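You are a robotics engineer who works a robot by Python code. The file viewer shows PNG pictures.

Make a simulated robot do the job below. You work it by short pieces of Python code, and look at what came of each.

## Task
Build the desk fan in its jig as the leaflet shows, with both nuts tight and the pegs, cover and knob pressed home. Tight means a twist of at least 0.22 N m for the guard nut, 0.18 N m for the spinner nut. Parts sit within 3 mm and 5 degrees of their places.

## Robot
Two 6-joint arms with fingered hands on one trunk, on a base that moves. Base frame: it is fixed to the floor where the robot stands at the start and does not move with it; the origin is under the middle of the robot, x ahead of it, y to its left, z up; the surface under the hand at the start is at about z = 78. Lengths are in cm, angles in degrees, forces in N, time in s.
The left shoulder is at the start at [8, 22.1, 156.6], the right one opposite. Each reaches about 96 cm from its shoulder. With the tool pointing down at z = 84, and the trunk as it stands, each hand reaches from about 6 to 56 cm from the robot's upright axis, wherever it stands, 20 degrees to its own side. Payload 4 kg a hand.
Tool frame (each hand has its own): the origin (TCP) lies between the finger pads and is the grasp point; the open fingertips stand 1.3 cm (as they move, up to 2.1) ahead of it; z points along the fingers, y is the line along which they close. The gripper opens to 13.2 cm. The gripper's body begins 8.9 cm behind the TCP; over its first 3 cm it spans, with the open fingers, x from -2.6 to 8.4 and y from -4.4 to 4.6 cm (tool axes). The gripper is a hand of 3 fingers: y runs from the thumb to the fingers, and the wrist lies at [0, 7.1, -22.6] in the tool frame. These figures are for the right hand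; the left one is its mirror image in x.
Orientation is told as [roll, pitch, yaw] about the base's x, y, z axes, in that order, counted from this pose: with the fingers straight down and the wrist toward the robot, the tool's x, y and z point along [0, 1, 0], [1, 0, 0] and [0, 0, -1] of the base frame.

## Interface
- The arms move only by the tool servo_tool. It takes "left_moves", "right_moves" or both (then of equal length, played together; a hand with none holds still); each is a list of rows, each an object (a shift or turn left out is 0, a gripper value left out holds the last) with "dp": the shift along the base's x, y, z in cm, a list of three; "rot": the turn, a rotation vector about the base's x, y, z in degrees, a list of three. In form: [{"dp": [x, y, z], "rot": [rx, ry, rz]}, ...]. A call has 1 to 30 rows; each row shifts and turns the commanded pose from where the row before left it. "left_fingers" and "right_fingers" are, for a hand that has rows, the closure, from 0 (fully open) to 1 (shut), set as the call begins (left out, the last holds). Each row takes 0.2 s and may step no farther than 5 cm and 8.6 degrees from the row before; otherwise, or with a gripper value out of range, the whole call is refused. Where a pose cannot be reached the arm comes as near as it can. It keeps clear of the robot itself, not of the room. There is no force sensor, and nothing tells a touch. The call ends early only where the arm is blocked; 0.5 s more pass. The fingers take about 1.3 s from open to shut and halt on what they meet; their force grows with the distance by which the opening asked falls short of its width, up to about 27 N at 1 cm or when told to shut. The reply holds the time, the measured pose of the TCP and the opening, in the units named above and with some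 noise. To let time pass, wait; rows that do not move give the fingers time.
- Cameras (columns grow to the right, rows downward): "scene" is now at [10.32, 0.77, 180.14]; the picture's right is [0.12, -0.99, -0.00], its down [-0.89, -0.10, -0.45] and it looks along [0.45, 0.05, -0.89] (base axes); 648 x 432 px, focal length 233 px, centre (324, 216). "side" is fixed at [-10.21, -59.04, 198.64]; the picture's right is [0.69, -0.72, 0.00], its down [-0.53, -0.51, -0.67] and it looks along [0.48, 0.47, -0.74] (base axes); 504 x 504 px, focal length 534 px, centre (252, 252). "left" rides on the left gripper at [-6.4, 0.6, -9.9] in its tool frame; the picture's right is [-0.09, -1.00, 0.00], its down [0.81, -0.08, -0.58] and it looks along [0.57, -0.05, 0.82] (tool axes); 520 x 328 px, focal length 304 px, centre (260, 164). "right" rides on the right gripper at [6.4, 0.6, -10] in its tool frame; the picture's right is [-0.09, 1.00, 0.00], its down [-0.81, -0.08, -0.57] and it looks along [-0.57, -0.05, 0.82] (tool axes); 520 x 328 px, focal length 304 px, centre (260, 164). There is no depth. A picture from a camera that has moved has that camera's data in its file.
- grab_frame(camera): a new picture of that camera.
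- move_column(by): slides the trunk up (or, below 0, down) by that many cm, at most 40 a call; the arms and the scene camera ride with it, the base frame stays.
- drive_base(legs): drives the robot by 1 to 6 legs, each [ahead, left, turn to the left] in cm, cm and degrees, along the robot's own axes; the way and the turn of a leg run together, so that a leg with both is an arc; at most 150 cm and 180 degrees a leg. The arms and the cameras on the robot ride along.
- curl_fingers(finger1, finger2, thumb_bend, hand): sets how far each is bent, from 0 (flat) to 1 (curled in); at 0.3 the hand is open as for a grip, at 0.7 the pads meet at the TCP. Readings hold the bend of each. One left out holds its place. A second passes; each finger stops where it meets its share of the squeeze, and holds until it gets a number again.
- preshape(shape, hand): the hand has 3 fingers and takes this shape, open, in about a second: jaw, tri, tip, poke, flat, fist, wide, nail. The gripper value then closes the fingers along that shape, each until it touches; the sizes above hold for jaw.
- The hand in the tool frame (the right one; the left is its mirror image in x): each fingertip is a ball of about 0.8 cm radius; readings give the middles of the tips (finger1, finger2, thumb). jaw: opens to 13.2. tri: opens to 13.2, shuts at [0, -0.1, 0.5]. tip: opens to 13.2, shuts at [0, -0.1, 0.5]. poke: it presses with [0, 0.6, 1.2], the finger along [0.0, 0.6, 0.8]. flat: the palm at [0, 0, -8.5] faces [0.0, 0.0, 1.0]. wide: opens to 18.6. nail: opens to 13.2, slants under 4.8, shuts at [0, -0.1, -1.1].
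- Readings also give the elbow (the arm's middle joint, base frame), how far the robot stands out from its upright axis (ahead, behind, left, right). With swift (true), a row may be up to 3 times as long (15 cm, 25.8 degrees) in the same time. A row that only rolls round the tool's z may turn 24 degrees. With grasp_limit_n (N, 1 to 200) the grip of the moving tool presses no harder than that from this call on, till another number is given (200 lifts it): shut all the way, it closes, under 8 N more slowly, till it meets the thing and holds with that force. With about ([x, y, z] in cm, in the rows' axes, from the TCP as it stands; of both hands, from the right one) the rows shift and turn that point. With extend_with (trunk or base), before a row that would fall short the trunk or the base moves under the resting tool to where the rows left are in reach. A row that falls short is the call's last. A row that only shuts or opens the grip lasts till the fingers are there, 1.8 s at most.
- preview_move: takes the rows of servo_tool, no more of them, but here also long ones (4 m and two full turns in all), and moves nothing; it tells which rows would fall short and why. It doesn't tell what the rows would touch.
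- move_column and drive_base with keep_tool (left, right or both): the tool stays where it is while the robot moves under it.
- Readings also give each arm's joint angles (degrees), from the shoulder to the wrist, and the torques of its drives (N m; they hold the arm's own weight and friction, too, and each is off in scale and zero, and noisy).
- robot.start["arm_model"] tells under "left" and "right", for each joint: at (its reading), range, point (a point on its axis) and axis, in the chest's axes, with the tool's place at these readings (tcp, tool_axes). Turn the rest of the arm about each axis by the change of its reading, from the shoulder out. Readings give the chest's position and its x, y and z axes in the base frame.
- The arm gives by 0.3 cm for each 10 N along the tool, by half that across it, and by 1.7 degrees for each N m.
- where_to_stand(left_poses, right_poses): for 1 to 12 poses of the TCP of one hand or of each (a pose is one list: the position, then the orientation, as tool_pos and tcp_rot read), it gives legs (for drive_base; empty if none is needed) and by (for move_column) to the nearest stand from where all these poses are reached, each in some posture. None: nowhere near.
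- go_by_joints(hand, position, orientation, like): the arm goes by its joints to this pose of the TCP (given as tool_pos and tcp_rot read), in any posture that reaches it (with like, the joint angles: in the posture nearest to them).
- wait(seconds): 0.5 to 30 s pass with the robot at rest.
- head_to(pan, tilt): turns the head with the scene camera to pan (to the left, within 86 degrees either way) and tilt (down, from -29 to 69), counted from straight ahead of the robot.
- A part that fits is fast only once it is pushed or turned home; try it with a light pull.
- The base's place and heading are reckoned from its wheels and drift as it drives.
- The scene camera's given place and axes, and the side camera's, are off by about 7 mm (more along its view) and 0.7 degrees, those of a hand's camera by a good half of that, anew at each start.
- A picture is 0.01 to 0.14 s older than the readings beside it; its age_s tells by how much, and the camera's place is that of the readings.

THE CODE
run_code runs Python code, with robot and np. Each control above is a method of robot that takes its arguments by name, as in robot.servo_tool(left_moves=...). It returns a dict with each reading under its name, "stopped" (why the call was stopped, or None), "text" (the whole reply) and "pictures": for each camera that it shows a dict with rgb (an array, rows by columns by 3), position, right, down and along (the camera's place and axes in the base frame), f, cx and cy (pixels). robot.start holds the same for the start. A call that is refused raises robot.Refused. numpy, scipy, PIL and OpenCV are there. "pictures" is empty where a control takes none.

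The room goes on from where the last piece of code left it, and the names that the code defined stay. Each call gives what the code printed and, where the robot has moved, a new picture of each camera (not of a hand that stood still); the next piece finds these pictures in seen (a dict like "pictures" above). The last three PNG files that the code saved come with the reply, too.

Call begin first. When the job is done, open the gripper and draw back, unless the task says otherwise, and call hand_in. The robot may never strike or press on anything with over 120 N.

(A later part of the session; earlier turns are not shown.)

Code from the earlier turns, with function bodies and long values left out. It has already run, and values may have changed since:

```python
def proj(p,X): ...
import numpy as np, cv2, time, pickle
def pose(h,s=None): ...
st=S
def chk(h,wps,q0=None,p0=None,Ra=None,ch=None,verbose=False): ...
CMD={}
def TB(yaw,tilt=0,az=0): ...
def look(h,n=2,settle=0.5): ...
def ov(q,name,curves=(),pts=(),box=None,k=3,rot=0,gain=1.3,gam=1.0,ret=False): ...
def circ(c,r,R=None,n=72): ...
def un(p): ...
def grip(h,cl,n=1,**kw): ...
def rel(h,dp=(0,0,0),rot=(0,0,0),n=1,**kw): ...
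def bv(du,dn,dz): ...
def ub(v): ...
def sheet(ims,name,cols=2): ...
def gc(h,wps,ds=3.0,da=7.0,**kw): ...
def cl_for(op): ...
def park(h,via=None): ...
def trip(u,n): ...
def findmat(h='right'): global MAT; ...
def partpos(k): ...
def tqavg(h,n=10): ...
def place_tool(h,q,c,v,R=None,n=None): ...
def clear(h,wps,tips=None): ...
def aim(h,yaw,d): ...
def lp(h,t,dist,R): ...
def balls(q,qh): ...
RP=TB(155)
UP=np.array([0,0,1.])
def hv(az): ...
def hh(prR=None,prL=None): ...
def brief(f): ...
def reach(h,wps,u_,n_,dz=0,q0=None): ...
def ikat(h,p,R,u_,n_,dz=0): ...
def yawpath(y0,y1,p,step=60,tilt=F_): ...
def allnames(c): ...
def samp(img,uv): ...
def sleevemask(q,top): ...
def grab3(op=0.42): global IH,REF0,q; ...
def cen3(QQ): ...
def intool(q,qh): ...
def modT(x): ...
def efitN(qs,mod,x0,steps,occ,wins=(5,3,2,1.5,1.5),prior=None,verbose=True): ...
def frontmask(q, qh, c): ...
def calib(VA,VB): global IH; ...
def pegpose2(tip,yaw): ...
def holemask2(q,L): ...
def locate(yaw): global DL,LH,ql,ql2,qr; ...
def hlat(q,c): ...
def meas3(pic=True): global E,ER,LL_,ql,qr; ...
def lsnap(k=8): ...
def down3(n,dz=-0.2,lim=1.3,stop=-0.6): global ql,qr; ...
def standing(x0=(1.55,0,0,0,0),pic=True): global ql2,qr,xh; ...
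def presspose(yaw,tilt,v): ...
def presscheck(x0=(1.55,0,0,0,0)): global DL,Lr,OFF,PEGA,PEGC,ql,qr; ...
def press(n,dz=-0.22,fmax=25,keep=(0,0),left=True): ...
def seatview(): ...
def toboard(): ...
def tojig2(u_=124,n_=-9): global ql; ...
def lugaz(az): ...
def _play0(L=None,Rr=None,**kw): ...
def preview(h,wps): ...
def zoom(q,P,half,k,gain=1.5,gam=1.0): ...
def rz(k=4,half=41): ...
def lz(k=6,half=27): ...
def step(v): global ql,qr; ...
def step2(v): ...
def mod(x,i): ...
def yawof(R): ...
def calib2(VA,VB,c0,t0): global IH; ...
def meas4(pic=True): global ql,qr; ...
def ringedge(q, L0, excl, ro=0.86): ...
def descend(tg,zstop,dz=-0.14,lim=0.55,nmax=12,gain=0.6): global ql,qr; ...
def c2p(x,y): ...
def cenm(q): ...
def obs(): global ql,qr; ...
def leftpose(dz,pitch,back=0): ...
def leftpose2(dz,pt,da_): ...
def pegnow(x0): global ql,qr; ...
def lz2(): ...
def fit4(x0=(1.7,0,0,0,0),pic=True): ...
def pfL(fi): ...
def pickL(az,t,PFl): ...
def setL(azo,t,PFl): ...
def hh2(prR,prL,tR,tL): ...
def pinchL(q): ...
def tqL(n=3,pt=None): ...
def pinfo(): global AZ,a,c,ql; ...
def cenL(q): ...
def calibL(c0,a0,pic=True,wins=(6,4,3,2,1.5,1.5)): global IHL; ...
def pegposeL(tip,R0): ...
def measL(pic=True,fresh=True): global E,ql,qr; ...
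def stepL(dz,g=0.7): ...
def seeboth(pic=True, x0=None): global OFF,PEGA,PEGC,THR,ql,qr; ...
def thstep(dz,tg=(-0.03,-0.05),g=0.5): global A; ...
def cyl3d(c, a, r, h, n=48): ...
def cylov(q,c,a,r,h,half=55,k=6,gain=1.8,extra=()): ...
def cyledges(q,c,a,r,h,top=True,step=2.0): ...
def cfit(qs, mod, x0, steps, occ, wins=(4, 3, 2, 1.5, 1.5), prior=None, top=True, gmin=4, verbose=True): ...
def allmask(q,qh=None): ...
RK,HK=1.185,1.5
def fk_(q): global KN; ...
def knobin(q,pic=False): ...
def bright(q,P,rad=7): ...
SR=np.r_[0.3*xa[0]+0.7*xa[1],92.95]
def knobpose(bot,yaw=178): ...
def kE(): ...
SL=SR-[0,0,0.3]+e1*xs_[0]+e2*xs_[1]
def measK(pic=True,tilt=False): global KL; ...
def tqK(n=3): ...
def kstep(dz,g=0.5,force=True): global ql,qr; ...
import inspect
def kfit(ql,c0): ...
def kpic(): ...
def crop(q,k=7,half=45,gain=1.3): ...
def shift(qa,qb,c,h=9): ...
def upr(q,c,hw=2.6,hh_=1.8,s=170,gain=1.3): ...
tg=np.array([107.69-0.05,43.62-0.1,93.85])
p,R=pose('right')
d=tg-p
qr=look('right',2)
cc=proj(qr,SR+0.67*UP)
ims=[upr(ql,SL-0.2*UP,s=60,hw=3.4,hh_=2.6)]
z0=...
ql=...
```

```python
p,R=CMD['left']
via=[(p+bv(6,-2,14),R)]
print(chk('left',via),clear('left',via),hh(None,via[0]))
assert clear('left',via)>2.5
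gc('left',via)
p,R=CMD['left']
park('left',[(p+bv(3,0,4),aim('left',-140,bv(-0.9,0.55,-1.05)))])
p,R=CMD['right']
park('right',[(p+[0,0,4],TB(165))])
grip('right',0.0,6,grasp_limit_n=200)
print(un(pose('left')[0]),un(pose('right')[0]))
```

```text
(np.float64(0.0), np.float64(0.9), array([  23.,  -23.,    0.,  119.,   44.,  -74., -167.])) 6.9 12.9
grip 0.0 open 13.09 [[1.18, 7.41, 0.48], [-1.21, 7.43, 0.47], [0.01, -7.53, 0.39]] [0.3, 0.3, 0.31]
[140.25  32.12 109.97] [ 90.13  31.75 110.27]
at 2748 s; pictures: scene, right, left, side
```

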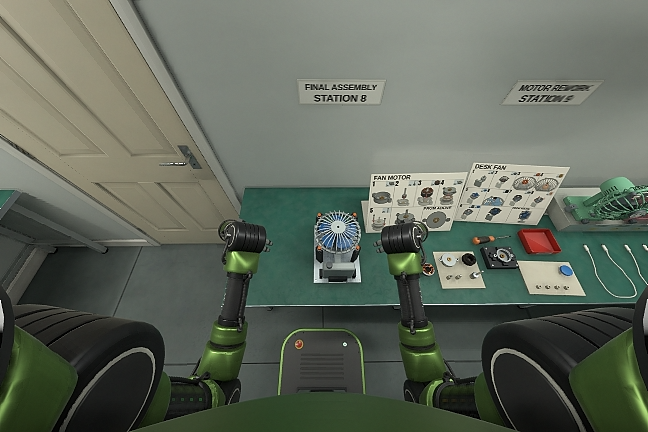

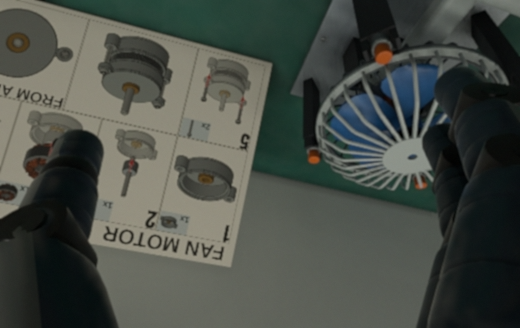

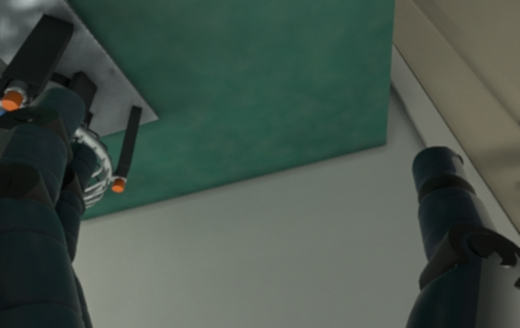

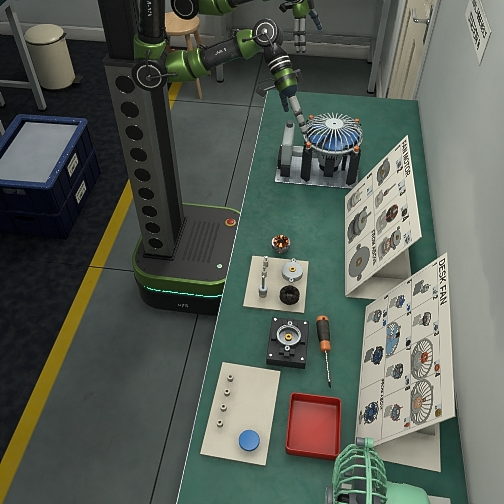

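```python
trip(34,-12)
q=findmat()
print(un(partpos('cover')))
```

```text
base u,n [ 34.7  -11.67] -52.6
n [143] mad 0.1 mat [14.25 27.67 78.88] 34.43
[ 6.64 30.47 80.48]
at 2755 s; pictures: scene, right, left, side
```

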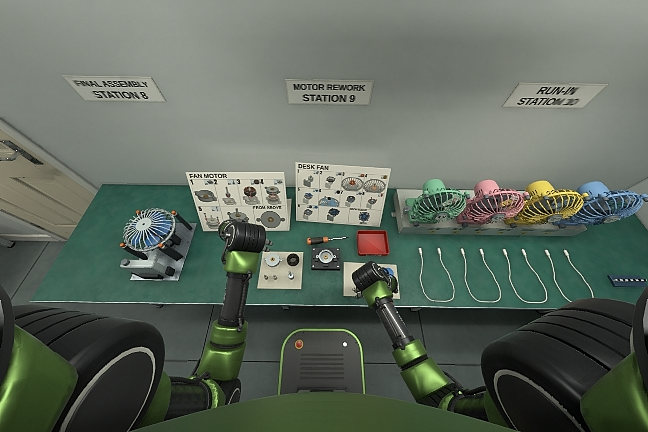

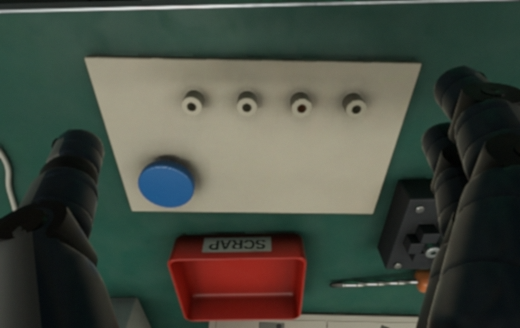

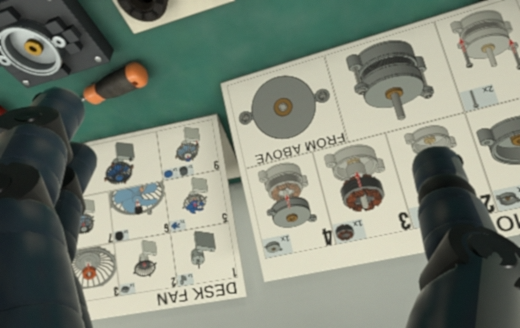

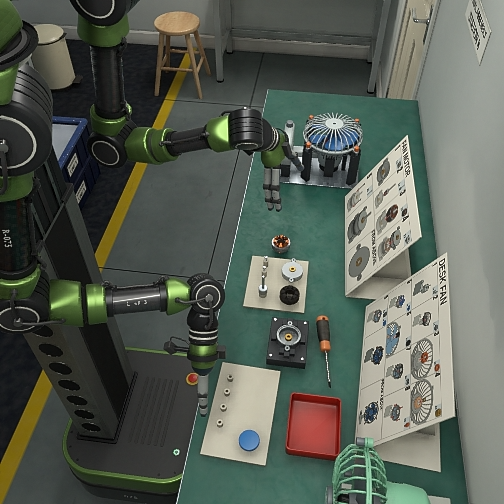

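```python
CV=partpos('cover')
print(np.round(RP,2), un(pose('right')[0]))
for yaw in (155,178):
    wr=[(CV+[0,0,6],TB(yaw))]
    print('R',yaw,chk('right',wr),chk('right',[(CV+[0,0,0],TB(yaw))]))
for yaw in (-130,-140,-120):
  for az,el,dist in ((172,20,23),(160,20,23),(150,20,23),(160,15,23)):
    d=hv(az)*np.cos(np.radians(el))-UP*np.sin(np.radians(el))
    R=aim('left',yaw,d); p=lp('left',CV-[0,0,0.5],dist,R)
    w=[(p+[0,0,10],R),(p,R)]
    print(yaw,az,el,dist,un(p),chk('left',w),[un(p+R@np.array(t)) for t in st['left_fingertips'][::2]])
```

```text
[[-0.98 -0.2   0.  ]
 [-0.2   0.98  0.  ]
 [ 0.    0.   -1.  ]] [14.83 19.78 90.42]
R 155 (np.float64(0.0), np.float64(21.2), array([   8.,  -13.,    0.,   88.,  -19.,  -39., -151.])) (np.float64(0.0), np.float64(28.2), array([   8.,   -8.,    0.,   73.,  -25.,  -29., -144.]))
R 178 (np.float64(2.56), np.float64(0.0), array([   6.,  -14.,    0.,   88.,  -11.,  -34., -172.])) (np.float64(2.21), np.float64(0.0), array([   7.,   -9.,    0.,   73.,  -11.,  -24., -172.]))
-130 172 20 23 [17.16 28.81 83.48] (np.float64(0.0), np.float64(21.0), array([ -41.,   16.,    0.,   45.,    0.,  -29., -106.])) [array([16.02, 21.8 , 85.78]), array([18.64, 35.21, 79.89])]
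-130 160 20 23 [16.61 26.71 83.46] (np.float64(0.0), np.float64(20.9), array([-50.,   9.,   0.,  54., -29., -32., -69.])) [array([14.29, 19.73, 84.78]), array([19.23, 33.19, 80.79])]
-130 150 20 23 [15.83 25.07 83.45] (np.float64(0.0), np.float64(20.7), array([-59.,   7.,   0.,  55., -46., -42., -45.])) [array([12.55, 18.38, 83.96]), array([19.42, 31.36, 81.55])]
-130 160 15 23 [16.86 26.63 82.51] (np.float64(0.0), np.float64(20.8), array([-49.,   8.,   0.,  51., -36., -24., -61.])) [array([14.67, 19.58, 83.69]), array([19.24, 33.24, 79.95])]
-140 172 20 23 [17.17 28.86 83.46] (np.float64(0.0), np.float64(21.0), array([ -43.,   13.,    0.,   48.,   -8.,  -26., -101.])) [array([16.3 , 21.59, 84.95]), array([18.43, 35.67, 80.64])]
-140 160 20 23 [16.63 26.75 83.45] (np.float64(0.0), np.float64(20.8), array([-52.,   8.,   0.,  55., -40., -32., -62.])) [array([14.56, 19.59, 83.96]), array([19.07, 33.57, 81.55])]
-140 150 20 23 [15.86 25.11 83.44] (np.float64(0.0), np.float64(20.7), array([-61.,   8.,   0.,  54., -55., -44., -41.])) [array([12.83, 18.29, 83.16]), array([19.27, 31.67, 82.33])]
-140 160 15 23 [16.88 26.67 82.5 ] (np.float64(0.0), np.float64(20.8), array([-51.,   7.,   0.,  51., -50., -24., -51.])) [array([14.87, 19.48, 82.89]), array([19.14, 33.56, 80.71])]
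-120 172 20 23 [17.14 28.77 83.5 ] (np.float64(0.0), np.float64(21.1), array([ -40.,   19.,    0.,   40.,    8.,  -32., -109.])) [array([15.76, 22.13, 86.63]), array([18.82, 34.63, 79.17])]
-120 160 20 23 [16.59 26.67 83.47] (np.float64(0.0), np.float64(20.9), array([-48.,  10.,   0.,  53., -18., -33., -75.])) [array([14.06, 19.98, 85.61]), array([19.35, 32.72, 80.04])]
-120 150 20 23 [15.81 25.04 83.46] (np.float64(0.0), np.float64(20.8), array([-56.,   8.,   0.,  56., -38., -41., -49.])) [array([12.31, 18.57, 84.78]), array([19.51, 30.96, 80.79])]
-120 160 15 23 [16.84 26.59 82.53] (np.float64(0.0), np.float64(20.9), array([-47.,   9.,   0.,  50., -21., -24., -71.])) [array([14.51, 19.78, 84.52]), array([19.3 , 32.82, 79.2 ])]
at 2755 s; pictures: none, as the robot has not moved
```

```python
RP=TB(155)
p,R=CMD['right']
gc('right',[(p+[0,0,2],R),(CV+[0,0,7],RP)])
grip('right',cl_for(6.4),5,grasp_limit_n=200)
az,el,dist=150,17,23
d=hv(az)*np.cos(np.radians(el))-UP*np.sin(np.radians(el))
Rl=aim('left',-143,d); pl=lp('left',CV-[0,0,0.5],dist,Rl)
w=[(pl+bv(8,-4,16),Rl),(pl+bv(2,-1,5),Rl),(pl,Rl)]
print(chk('left',w),[hh(None,x) for x in w],[un(pl+Rl@np.array(t)) for t in st['left_fingertips']])
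assert min(hh(None,x) for x in w)>2
gc('left',w); robot.wait(seconds=0.5)
ql=look('left',6); qr=look('right',3)
cc=proj(qr,CV)
sheet([upr(ql,CV-0.6*UP,s=100,hw=4,hh_=2.8),ov(qr,'',curves=[circ(CV,2.33)],box=(int(cc[0])-70,int(cc[1])-70,int(cc[0])+70,int(cc[1])+70),k=4,gain=1.6,ret=True)],'a.png',2)
```

```text
grip 0.515 open 6.33 [[1.22, 3.92, 0.62], [-1.21, 4.03, 0.48], [0.0, -4.14, 0.33]] [0.51, 0.51, 0.51]
(np.float64(0.0), np.float64(19.7), array([-62.,   7.,   0.,  52., -62., -41., -33.])) [9.7, 7.2, 6.7] [array([13.05, 18.21, 82.29]), array([11.47, 19.09, 83.79]), array([19.32, 31.7 , 82.05])]
at 2767 s; pictures: scene, right, left, side, a.png
```

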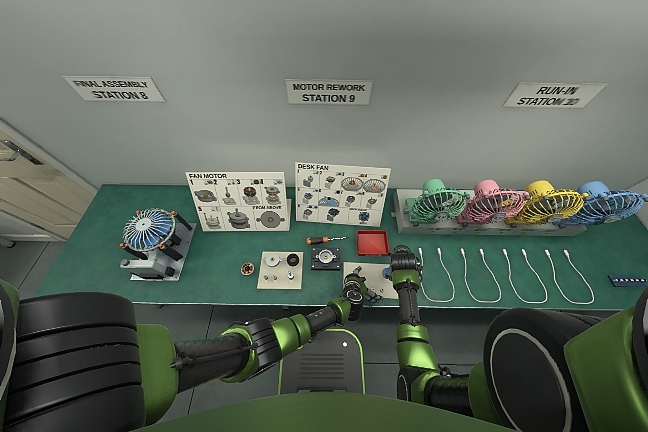

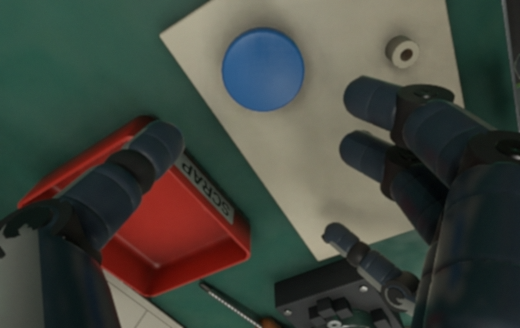

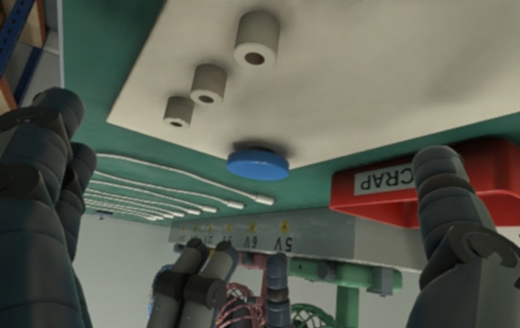

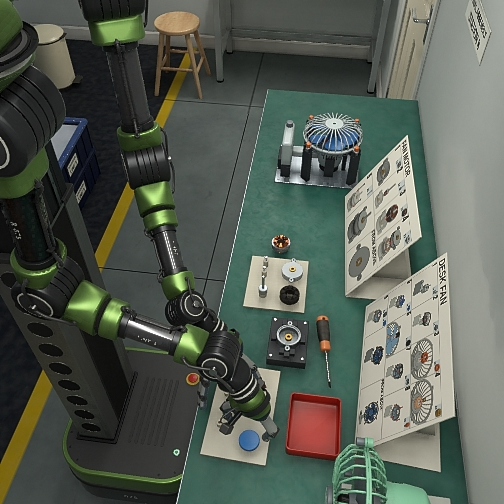

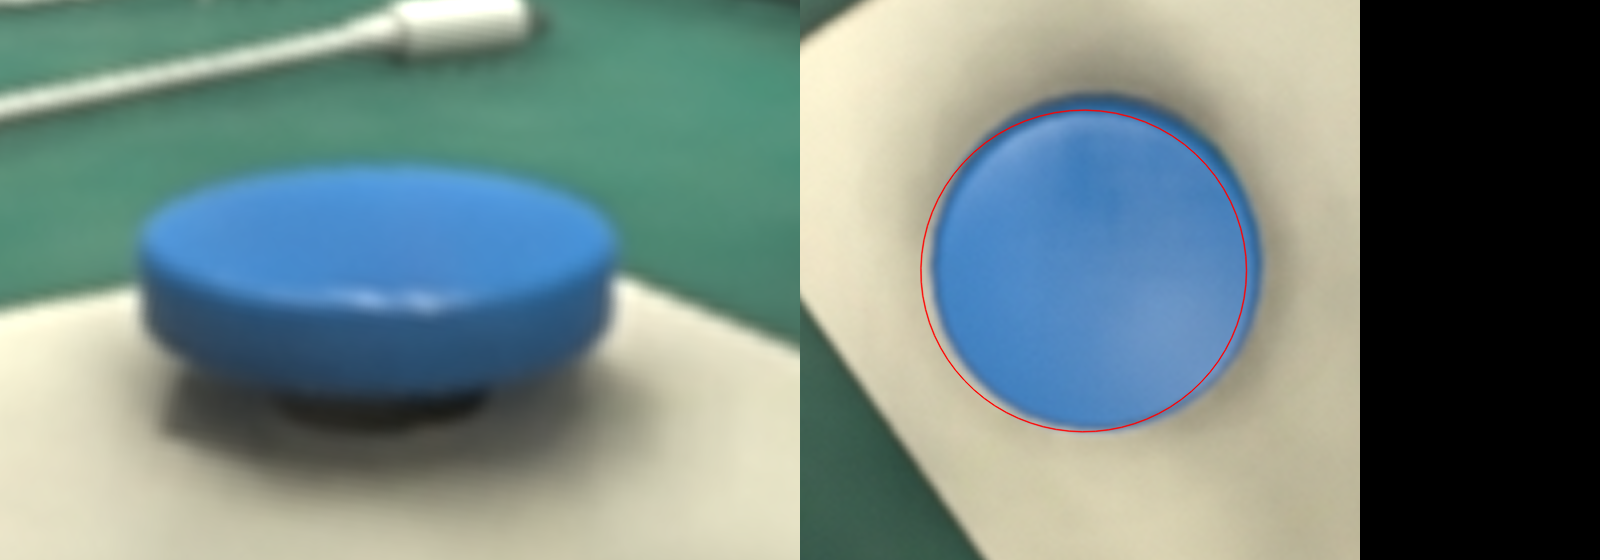

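```python
mod=lambda x,i:(x[:3]+(np.r_[x[5:7],0] if i==1 else 0)*0,-UP,x[3],x[4])
def cmod(x,i): return (x[:3],-UP,x[3],x[4])
x=cfit([qr,ql],cmod,np.r_[CV+bv(0,-0.1,0),2.35,0.8],[0.1,0.1,0.1,0.05,0.05],[None,None],wins=(5,4,3,2,1.5),top=[False,False])
print(un(x[:3]),x[3:])
xr=cfit([qr],lambda y,i:(y[:3],-UP,x[3],x[4]),x[:3],[0.1]*3,[None],wins=(3,2,1.5),top=False); print('right only',un(xr))
xl=cfit([ql],lambda y,i:(y[:3],-UP,x[3],y[3]),np.r_[x[:3],x[4]],[0.1]*4,[None],wins=(3,2,1.5),top=False); print('left only',un(xl[:3]),xl[3])
sheet([cylov(qr,*cmod(x,0),half=55,k=6,gain=1.5),cylov(ql,*cmod(x,0),half=41,k=8,gain=1.3)],'a.png',2)
```

```text
cfit n [76, 82] mad 0.20 px
[ 6.7  30.28 80.49] [2.36 0.82]
cfit n [76] mad 0.17 px
right only [ 6.69 30.28 80.52]
cfit n [82] mad 0.17 px
left only [ 6.24 30.48 80.36] 0.876994810130668
at 2767 s; pictures: a.png
```

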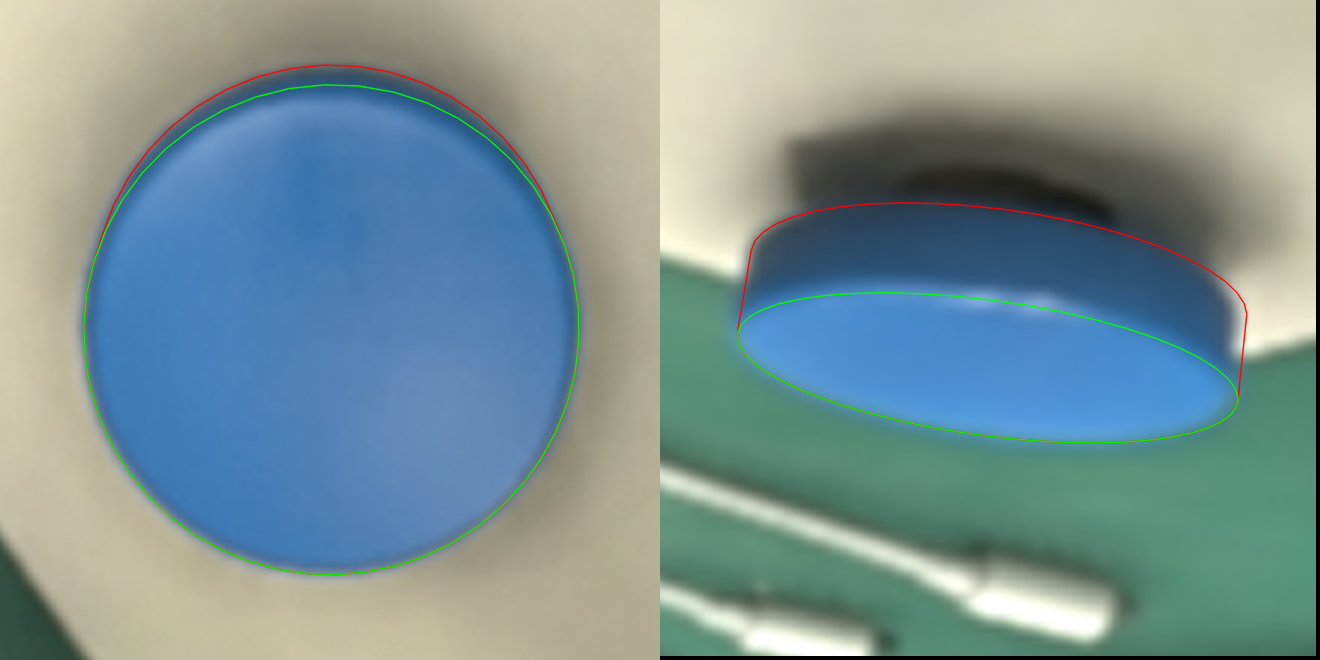

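```python
RC,HC=2.35,0.86
CV=xr.copy()
def cvfit(q,c0,occ=None,wins=(4,3,2,1.5)):
    return cfit([q],lambda y,i:(y[:3],-UP,RC,HC),c0,[0.1]*3,[occ],wins=wins,top=False,verbose=False)
def goV(V,g=1.0):
    e=qr['tp']+qr['tR']@np.asarray(V,float); d=(CV-e)*g
    rel('right',dp=d,n=max(2,int(np.ceil(np.linalg.norm(d)/1.0)))); robot.wait(seconds=0.5)
for V in ([0,0.08,3.5],[0,0.08,1.6]):
    goV(V); qr=look('right',3); CV=cvfit(qr,CV,allmask(qr) if False else None); print(un(CV),qr['tR'].T@(CV-qr['tp']),np.degrees(qr['tR'][:2,2]))
ql=look('left',3)
sheet([cylov(qr,CV,-UP,RC,HC,half=90,k=4,gain=1.5),upr(ql,CV+0.3*UP,s=80,hw=5.5,hh_=3.2)],'a.png',2)
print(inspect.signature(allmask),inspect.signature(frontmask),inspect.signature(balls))
```

```text
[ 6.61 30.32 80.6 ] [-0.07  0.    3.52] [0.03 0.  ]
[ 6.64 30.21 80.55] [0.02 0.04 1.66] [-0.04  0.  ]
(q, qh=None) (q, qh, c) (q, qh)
at 2772 s; pictures: scene, right, side, a.png
```

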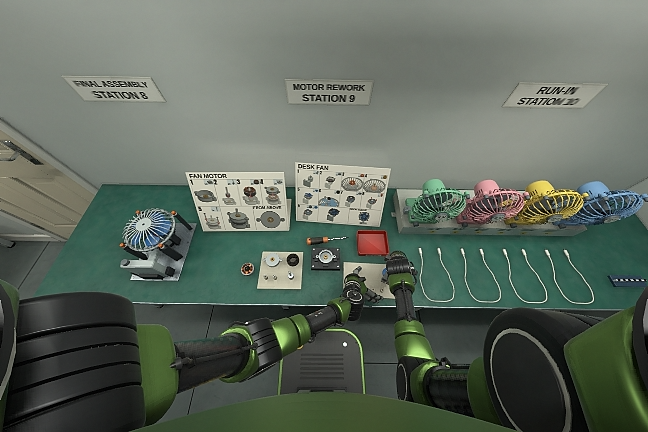

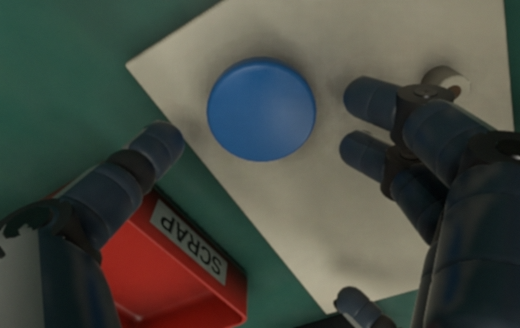

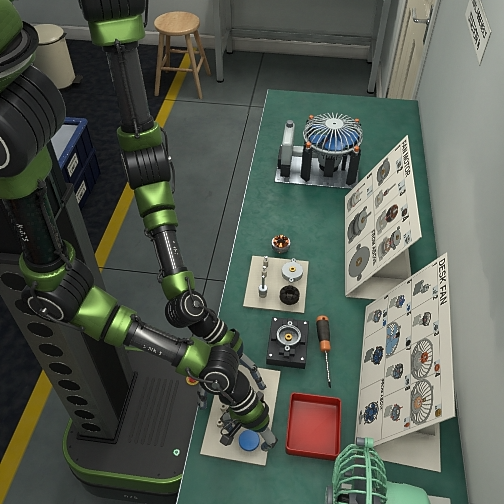

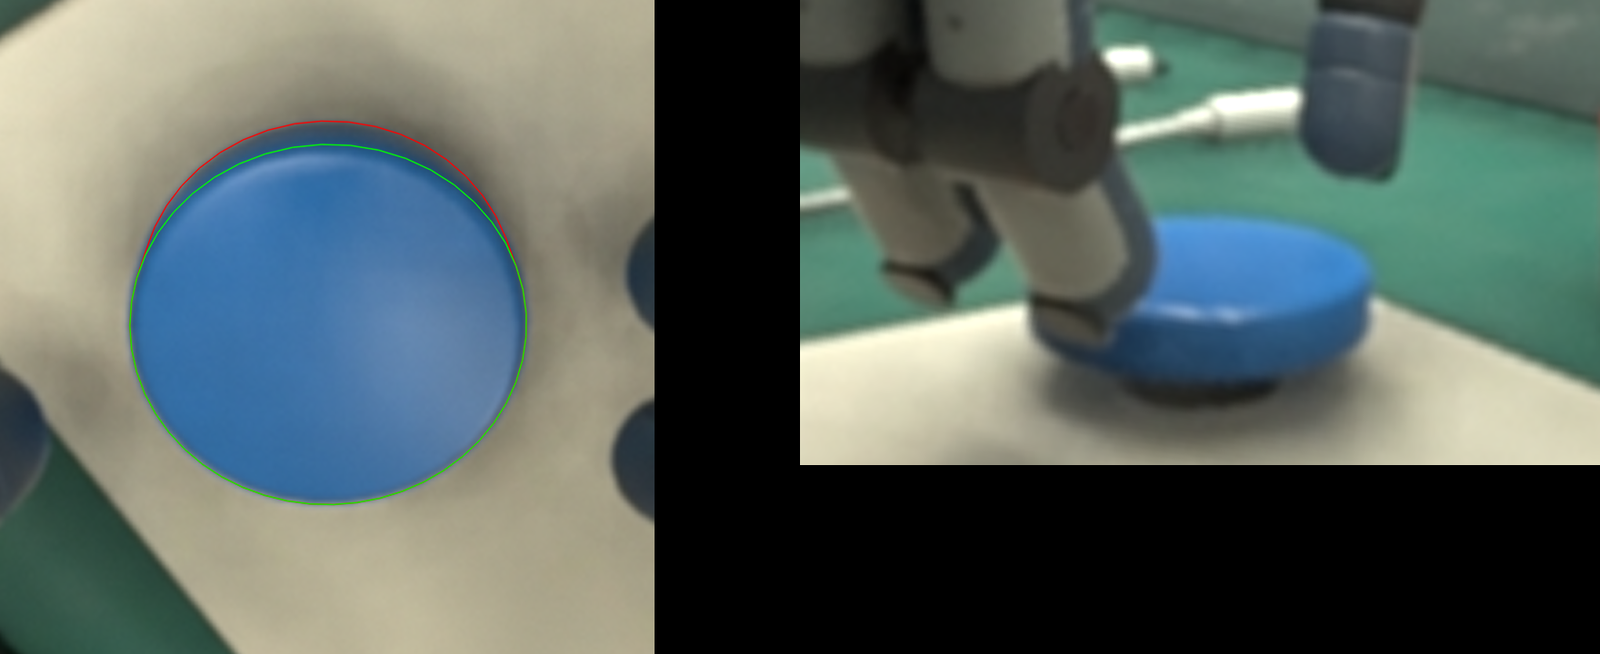

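```python
CV[2]=80.52
goV([0,0.08,0.2]); qr=look('right',3); print(qr['tR'].T@(CV-qr['tp']))
grip('right',cl_for(5.1),5,grasp_limit_n=200)
qr=look('right',3); ql=look('left',4)
CV2=cvfit(qr,CV,wins=(3,2,1.5)); print(un(CV2),qr['tR'].T@(CV2-qr['tp']),qr['tips'])
def ballov(q,qh,c,half=55,k=8,gain=1.4,off=np.zeros(3),extra=()):
    cv_=[]
    for t in qh['tips']:
        b=qh['tp']+qh['tR']@np.array(t)+off; d=b-q['position']; d/=np.linalg.norm(d); a=np.cross(d,UP); a/=np.linalg.norm(a); bb=np.cross(d,a)
        th_=np.linspace(0,2*np.pi,40)[:,None]; cv_.append(b+0.8*(np.cos(th_)*a+np.sin(th_)*bb))
    cc=proj(q,c)
    return ov(q,'',curves=cv_+list(extra),box=(int(cc[0])-half,int(cc[1])-half,int(cc[0])+half,int(cc[1])+half),k=k,gain=gain,ret=True)
im=ballov(ql,qr,CV,half=65,k=6,extra=[circ(CV,RC)])
sheet([cylov(qr,CV2,-UP,RC,HC,half=97,k=4,gain=1.5),np.asarray(im)[::-1,::-1].copy()],'a.png',2)
```

```text
[0.05 0.22 0.25]
grip 0.614 open 5.08 [[1.15, 3.4, 0.42], [-1.14, 3.38, 0.46], [-0.03, -3.39, 0.41]] [0.54, 0.54, 0.55]
[ 6.64 30.35 80.52] [-0.01  0.09  0.24] [[ 1.15  3.4   0.42]
 [-1.14  3.38  0.46]
 [-0.03 -3.39  0.41]]
at 2776 s; pictures: scene, right, side, a.png
```

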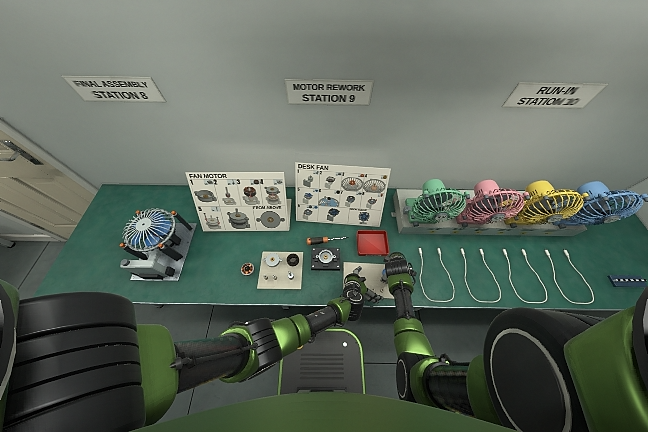

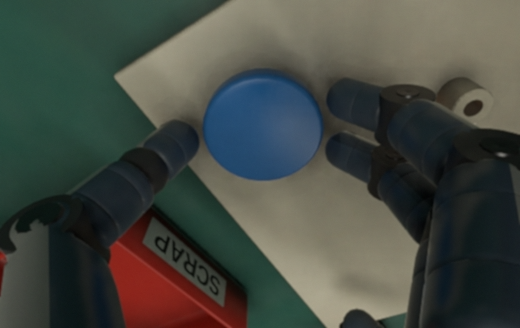

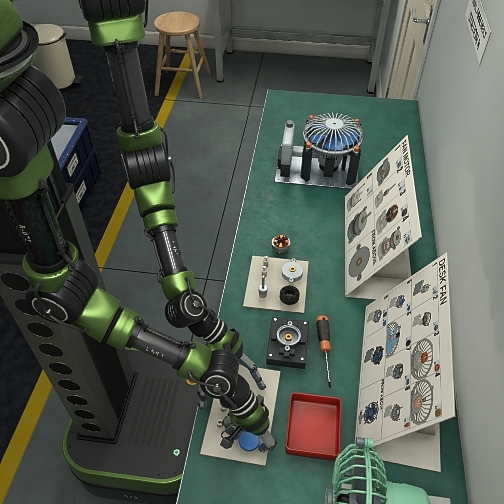

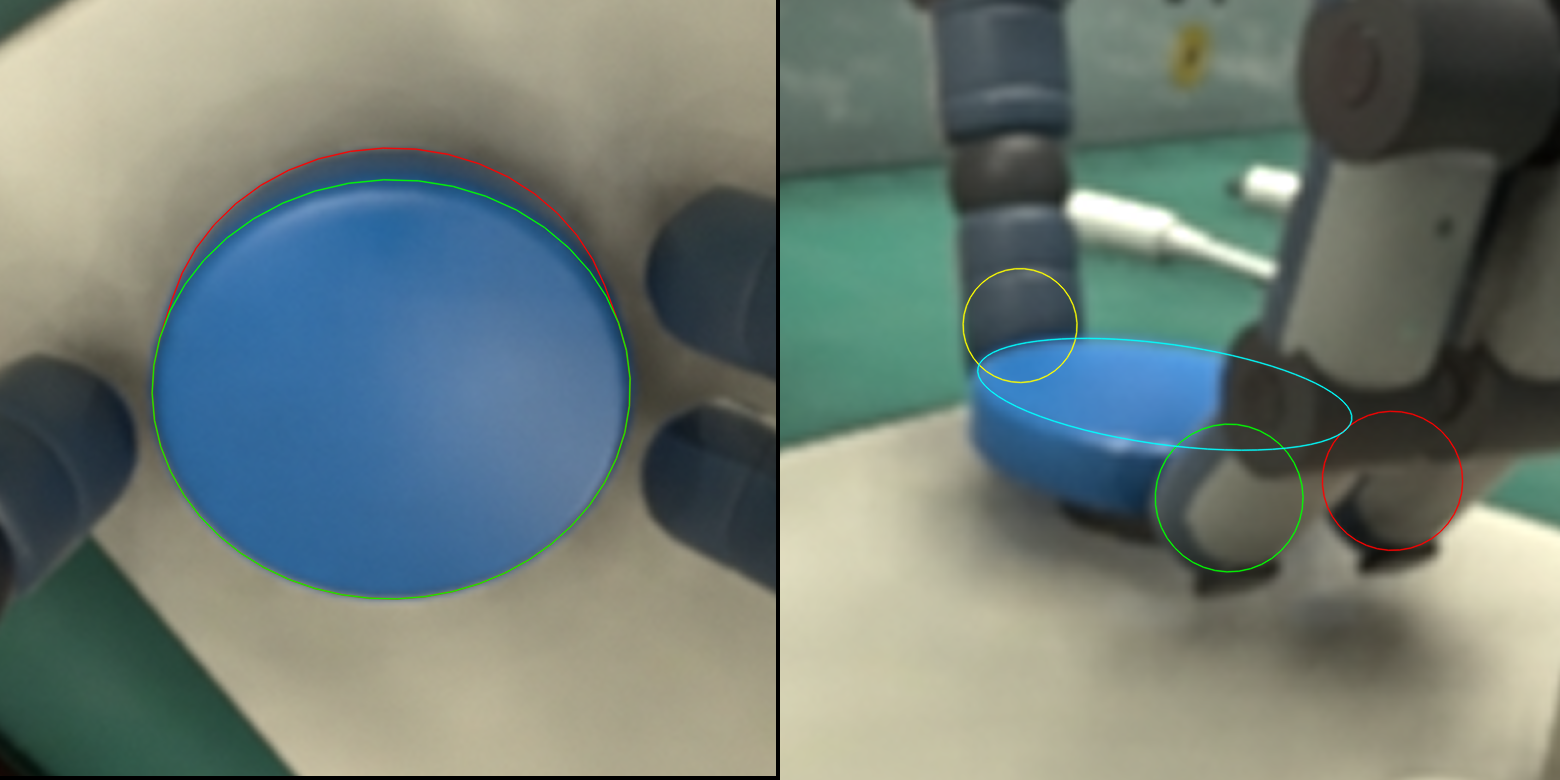

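```python
rel('right',dp=[0,0,-0.12],n=2); robot.wait(seconds=0.5)
qr=look('right',3); CV2=cvfit(qr,CV,wins=(3,2,1.5)); print(qr['tR'].T@(CV2-qr['tp']))
grip('right',1.0,12,grasp_limit_n=6)
def cvin(q,c0=None,a0=None,verbose=True):
    global IC
    c0=IC[0] if c0 is None else c0; a0=IC[1] if a0 is None else a0
    def m(x,i):
        a=np.array([x[3],x[4],1.0]); a/=np.linalg.norm(a); return (q['tp']+q['tR']@x[:3],q['tR']@a,RC,HC)
    x=cfit([q],m,np.r_[c0,a0[:2]/a0[2]],[0.1,0.1,0.1,0.02,0.02],[allmask(q,q)],wins=(3,2,1.5),top=False,verbose=False,prior=[0,0,0,0.5,0.5])
    a=np.array([x[3],x[4],1.0]); a/=np.linalg.norm(a); IC=(x[:3],a)
    if verbose: print('in hand',x[:3],np.degrees(x[3:]))
    return m(x,0)
qr=look('right',3); m=cvin(qr,np.array([0,0.08,0.12]),np.array([0,0,1.]))
ims=[cylov(qr,*m,half=80,k=4,gain=1.5)]
for dz in (0.4,0.8,1.6):
    rel('right',dp=[0,0,dz],n=3); robot.wait(seconds=0.5)
    qr=look('right',2); m=cvin(qr); print(st['right_opening'])
ql=look('left',4)
ims+=[cylov(qr,*m,half=80,k=4,gain=1.5),upr(ql,CV+1.2*UP,s=80,hw=4,hh_=4)]
sheet(ims,'a.png',3)
```

```text
[-0.09  0.09  0.06]
grip 1.0 open 4.25 [[1.13, 2.82, 0.51], [-1.16, 2.88, 0.47], [-0.02, -2.97, 0.46]] [0.57, 0.57, 0.57]
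in hand [-0.09  0.13  0.02] [0.05 1.07]
in hand [-0.1   0.1   0.04] [-0.15  1.81]
4.25
in hand [-0.08  0.13 -0.02] [0.92 0.93]
4.25
in hand [-0.07  0.14 -0.07] [1.83 0.08]
4.25
at 2787 s; pictures: scene, right, side, a.png
```

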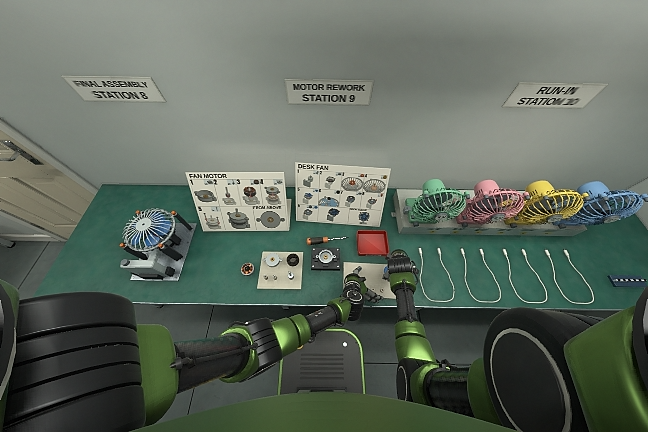

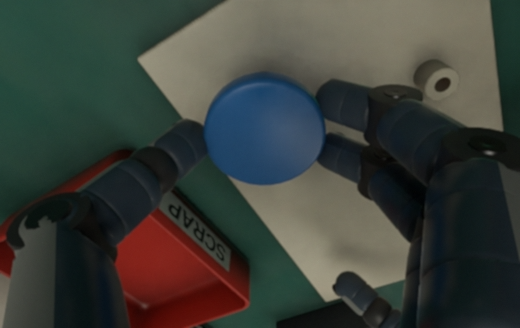

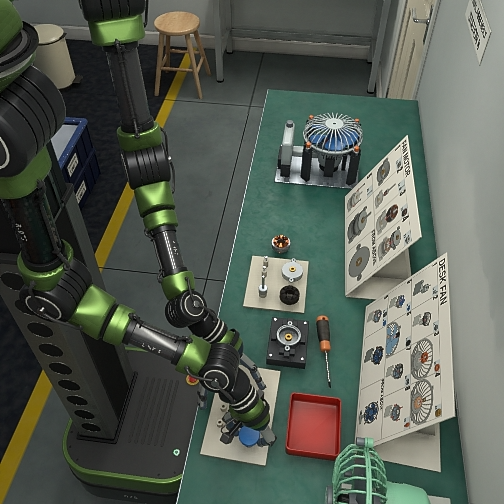

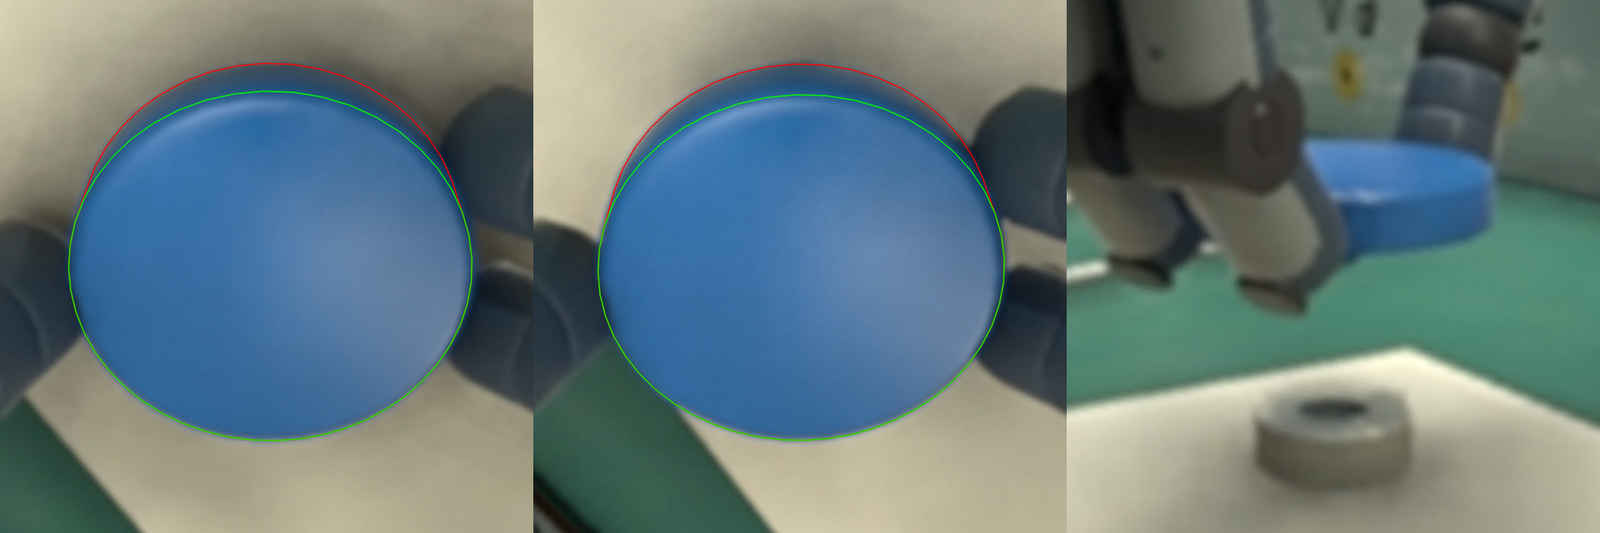

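```python
rel('right',dp=[0,0,4.3],n=6); robot.wait(seconds=0.5)
qr=look('right',2); m=cvin(qr); ql=look('left',6); print(un(ql['position']),un(m[0]))
ims=[upr(ql,m[0]-0.6*UP,s=110,hw=4.5,hh_=2.5)]
rel('right',dp=[0,0,3.5],n=6); robot.wait(seconds=0.5)
qr=look('right',2); m=cvin(qr); ql=look('left',6); print(un(ql['position']),un(m[0]))
ims+=[upr(ql,m[0]-0.6*UP,s=110,hw=4.5,hh_=2.5,gain=1.8)]
sheet(ims,'a.png',1)
```

```text
in hand [-0.05  0.16 -0.1 ] [ 1.78 -1.14]
[25.79 19.28 86.59] [ 6.66 30.36 87.75]
in hand [-0.05  0.17 -0.1 ] [ 1.34 -1.67]
[25.79 19.27 86.58] [ 6.59 30.31 91.29]
at 2793 s; pictures: scene, right, side, a.png
```

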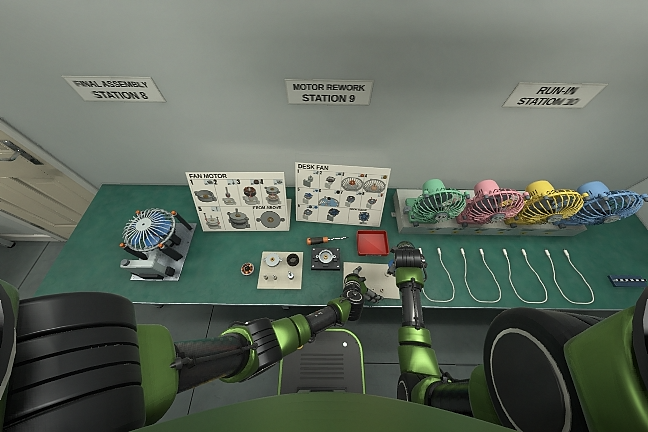

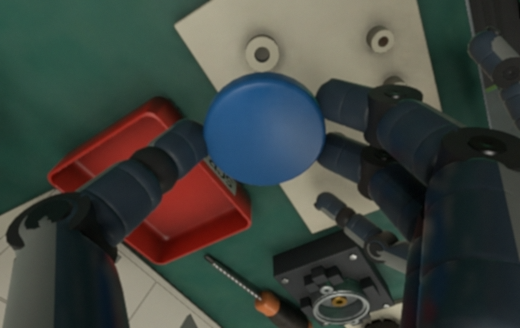

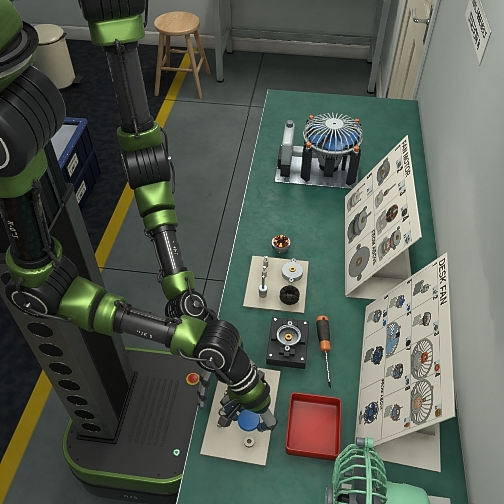

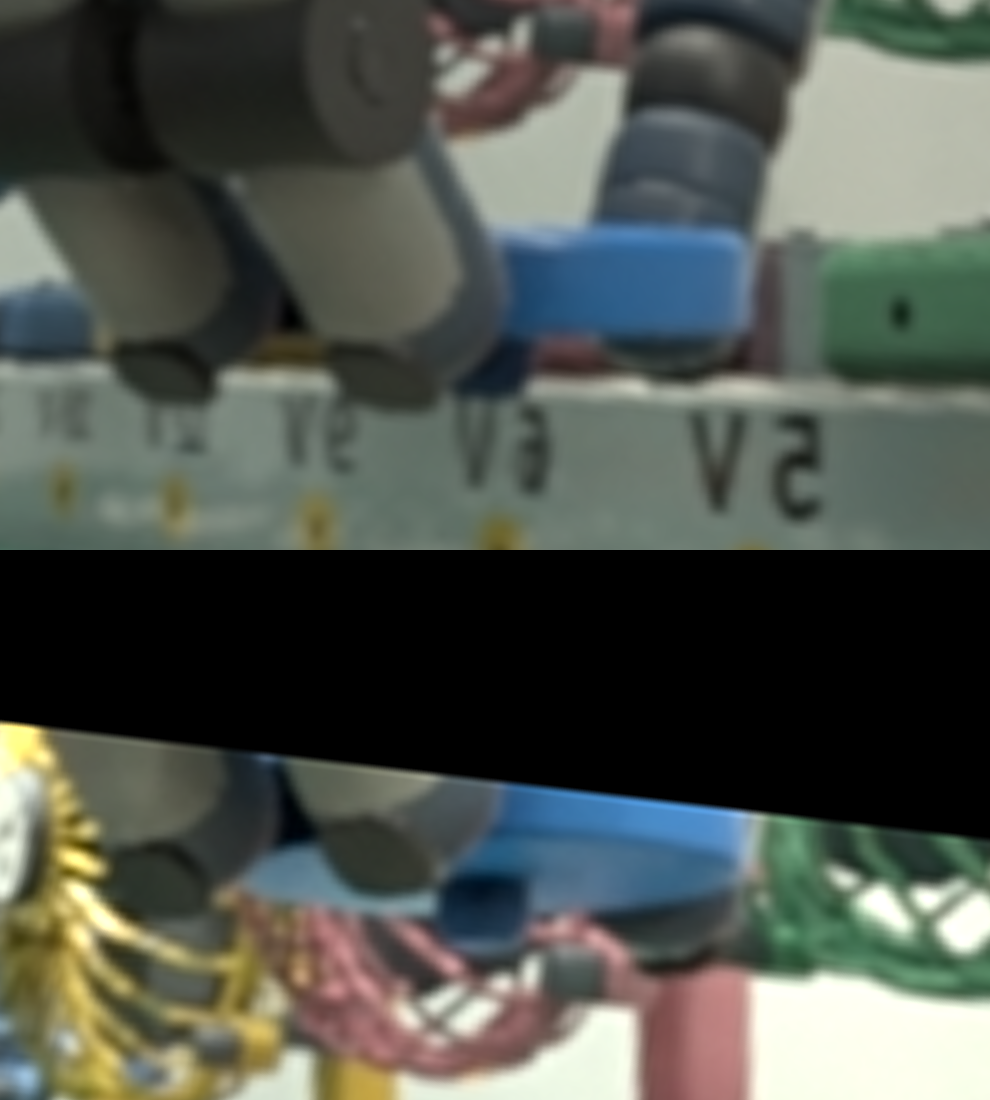

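```python
print(un(CV2))
IC=(np.array([-0.07,0.13,0.03]),np.array([0,0,1.]))
def cvgo(tgt,dz,n=None):
    p,R=pose('right'); c=p+R@IC[0]; d=tgt+[0,0,dz]-c
    rel('right',dp=d,n=n or max(2,int(np.ceil(np.linalg.norm(d)/1.2)))); robot.wait(seconds=0.5)
    p,R=pose('right'); return ub(p+R@IC[0]-tgt)
print(cvgo(CV2,2.0)); print(cvgo(CV2,0.9))
t0=tqavg('right',4)
for dz in (0.6,0.35,0.12):
    e=cvgo(CV2,dz); f=tqK(3); print(e,f[:3])
    if f[2]<-2.5: break
qr=look('right',2); ql=look('left',4); IC0=IC; m=cvin(qr); IC=IC0
sheet([cylov(qr,*m,half=80,k=4,gain=1.5),upr(ql,CV+0*UP,s=80,hw=4,hh_=4)],'a.png',2)
```

```text
[ 6.67 30.34 80.5 ]
[-0.09 -0.23  1.91]
[ 0.21 -0.04  0.85]
[-0.12  0.22  0.54] [ 0.8 -0.7 -1.3]
[0.01 0.13 0.41] [ 0.2 -1.2 -1.1]
[0.03 0.   0.22] [ 0.9 -0.8 -1.4]
in hand [-0.1   0.11  0.04] [-0.13  1.2 ]
at 2809 s; pictures: scene, right, side, a.png
```

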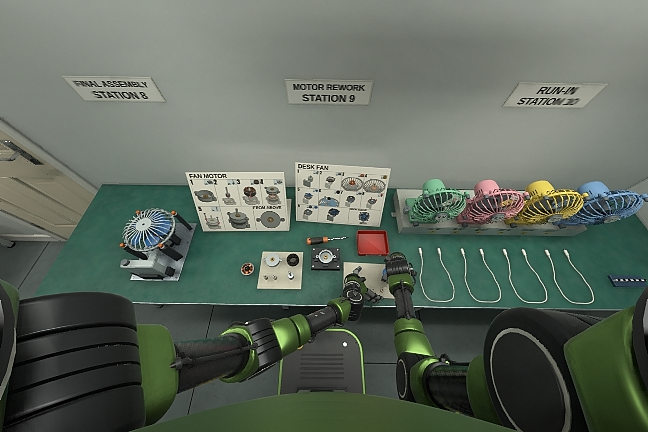

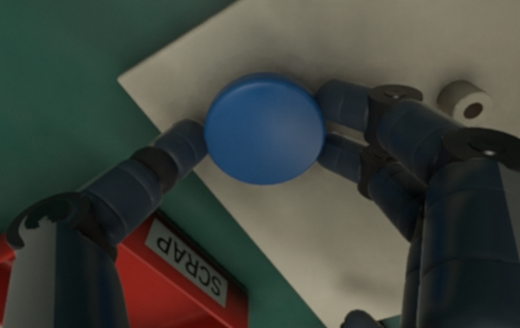

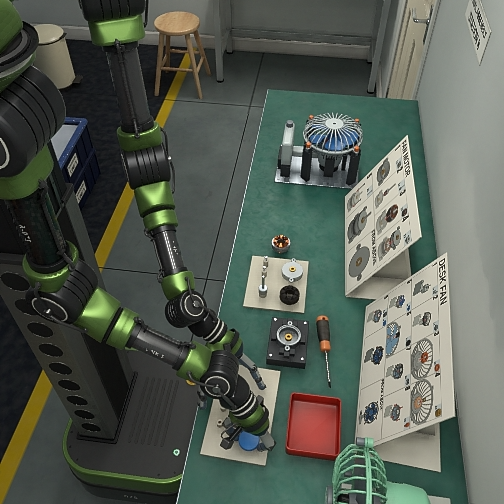

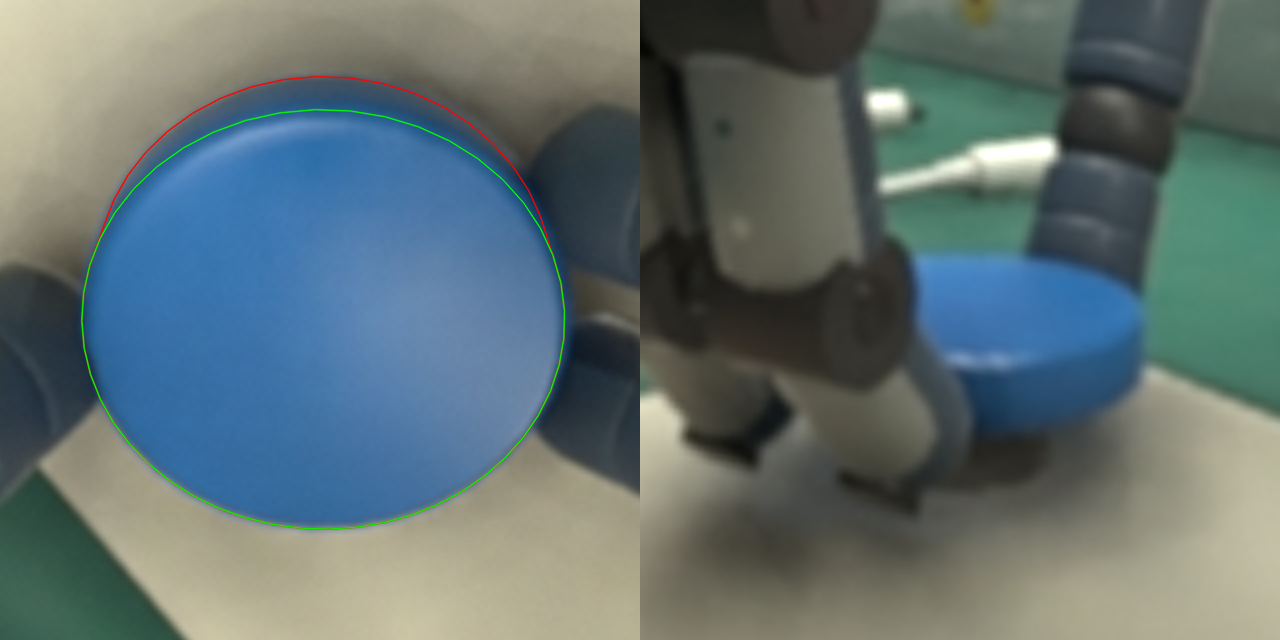

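```python
rel('right',dp=[0,0,-0.15],n=2); robot.wait(seconds=0.5)
grip('right',cl_for(5.1),5,grasp_limit_n=200)
rel('right',dp=[0,0,0.6],n=3); robot.wait(seconds=0.5)
qr=look('right',3); CV=cvfit(qr,CV2,wins=(3,2,1.5)); print(un(CV),qr['tR'].T@(CV-qr['tp']))
for i in range(4):
    v=qr['tR'].T@(CV-qr['tp']); e=v-np.array([0,0.08,0.28]); print(v)
    if abs(e[2])<0.04 and np.abs(e[:2]).max()<0.12: break
    rel('right',dp=qr['tR']@e*0.8,n=2); robot.wait(seconds=0.6)
    qr=look('right',3); CV=cvfit(qr,CV,wins=(3,2,1.5))
print(un(CV),qr['tR'].T@(CV-qr['tp']))
ql=look('left',4)
sheet([cylov(qr,CV,-UP,RC,HC,half=80,k=4,gain=1.5),upr(ql,CV+0*UP,s=80,hw=4,hh_=4)],'a.png',2)
```

```text
grip 0.614 open 5.0 [[1.22, 3.36, 0.49], [-1.11, 3.32, 0.54], [-0.05, -3.4, 0.44]] [0.55, 0.55, 0.55]
[ 6.59 30.26 80.4 ] [-0.18  0.11  0.67]
[-0.18  0.11  0.67]
[0.04 0.07 0.22]
[0.   0.03 0.38]
[-0.03  0.13  0.31]
[ 6.57 30.35 80.51] [-0.03  0.13  0.31]
at 2820 s; pictures: scene, right, side, a.png
```

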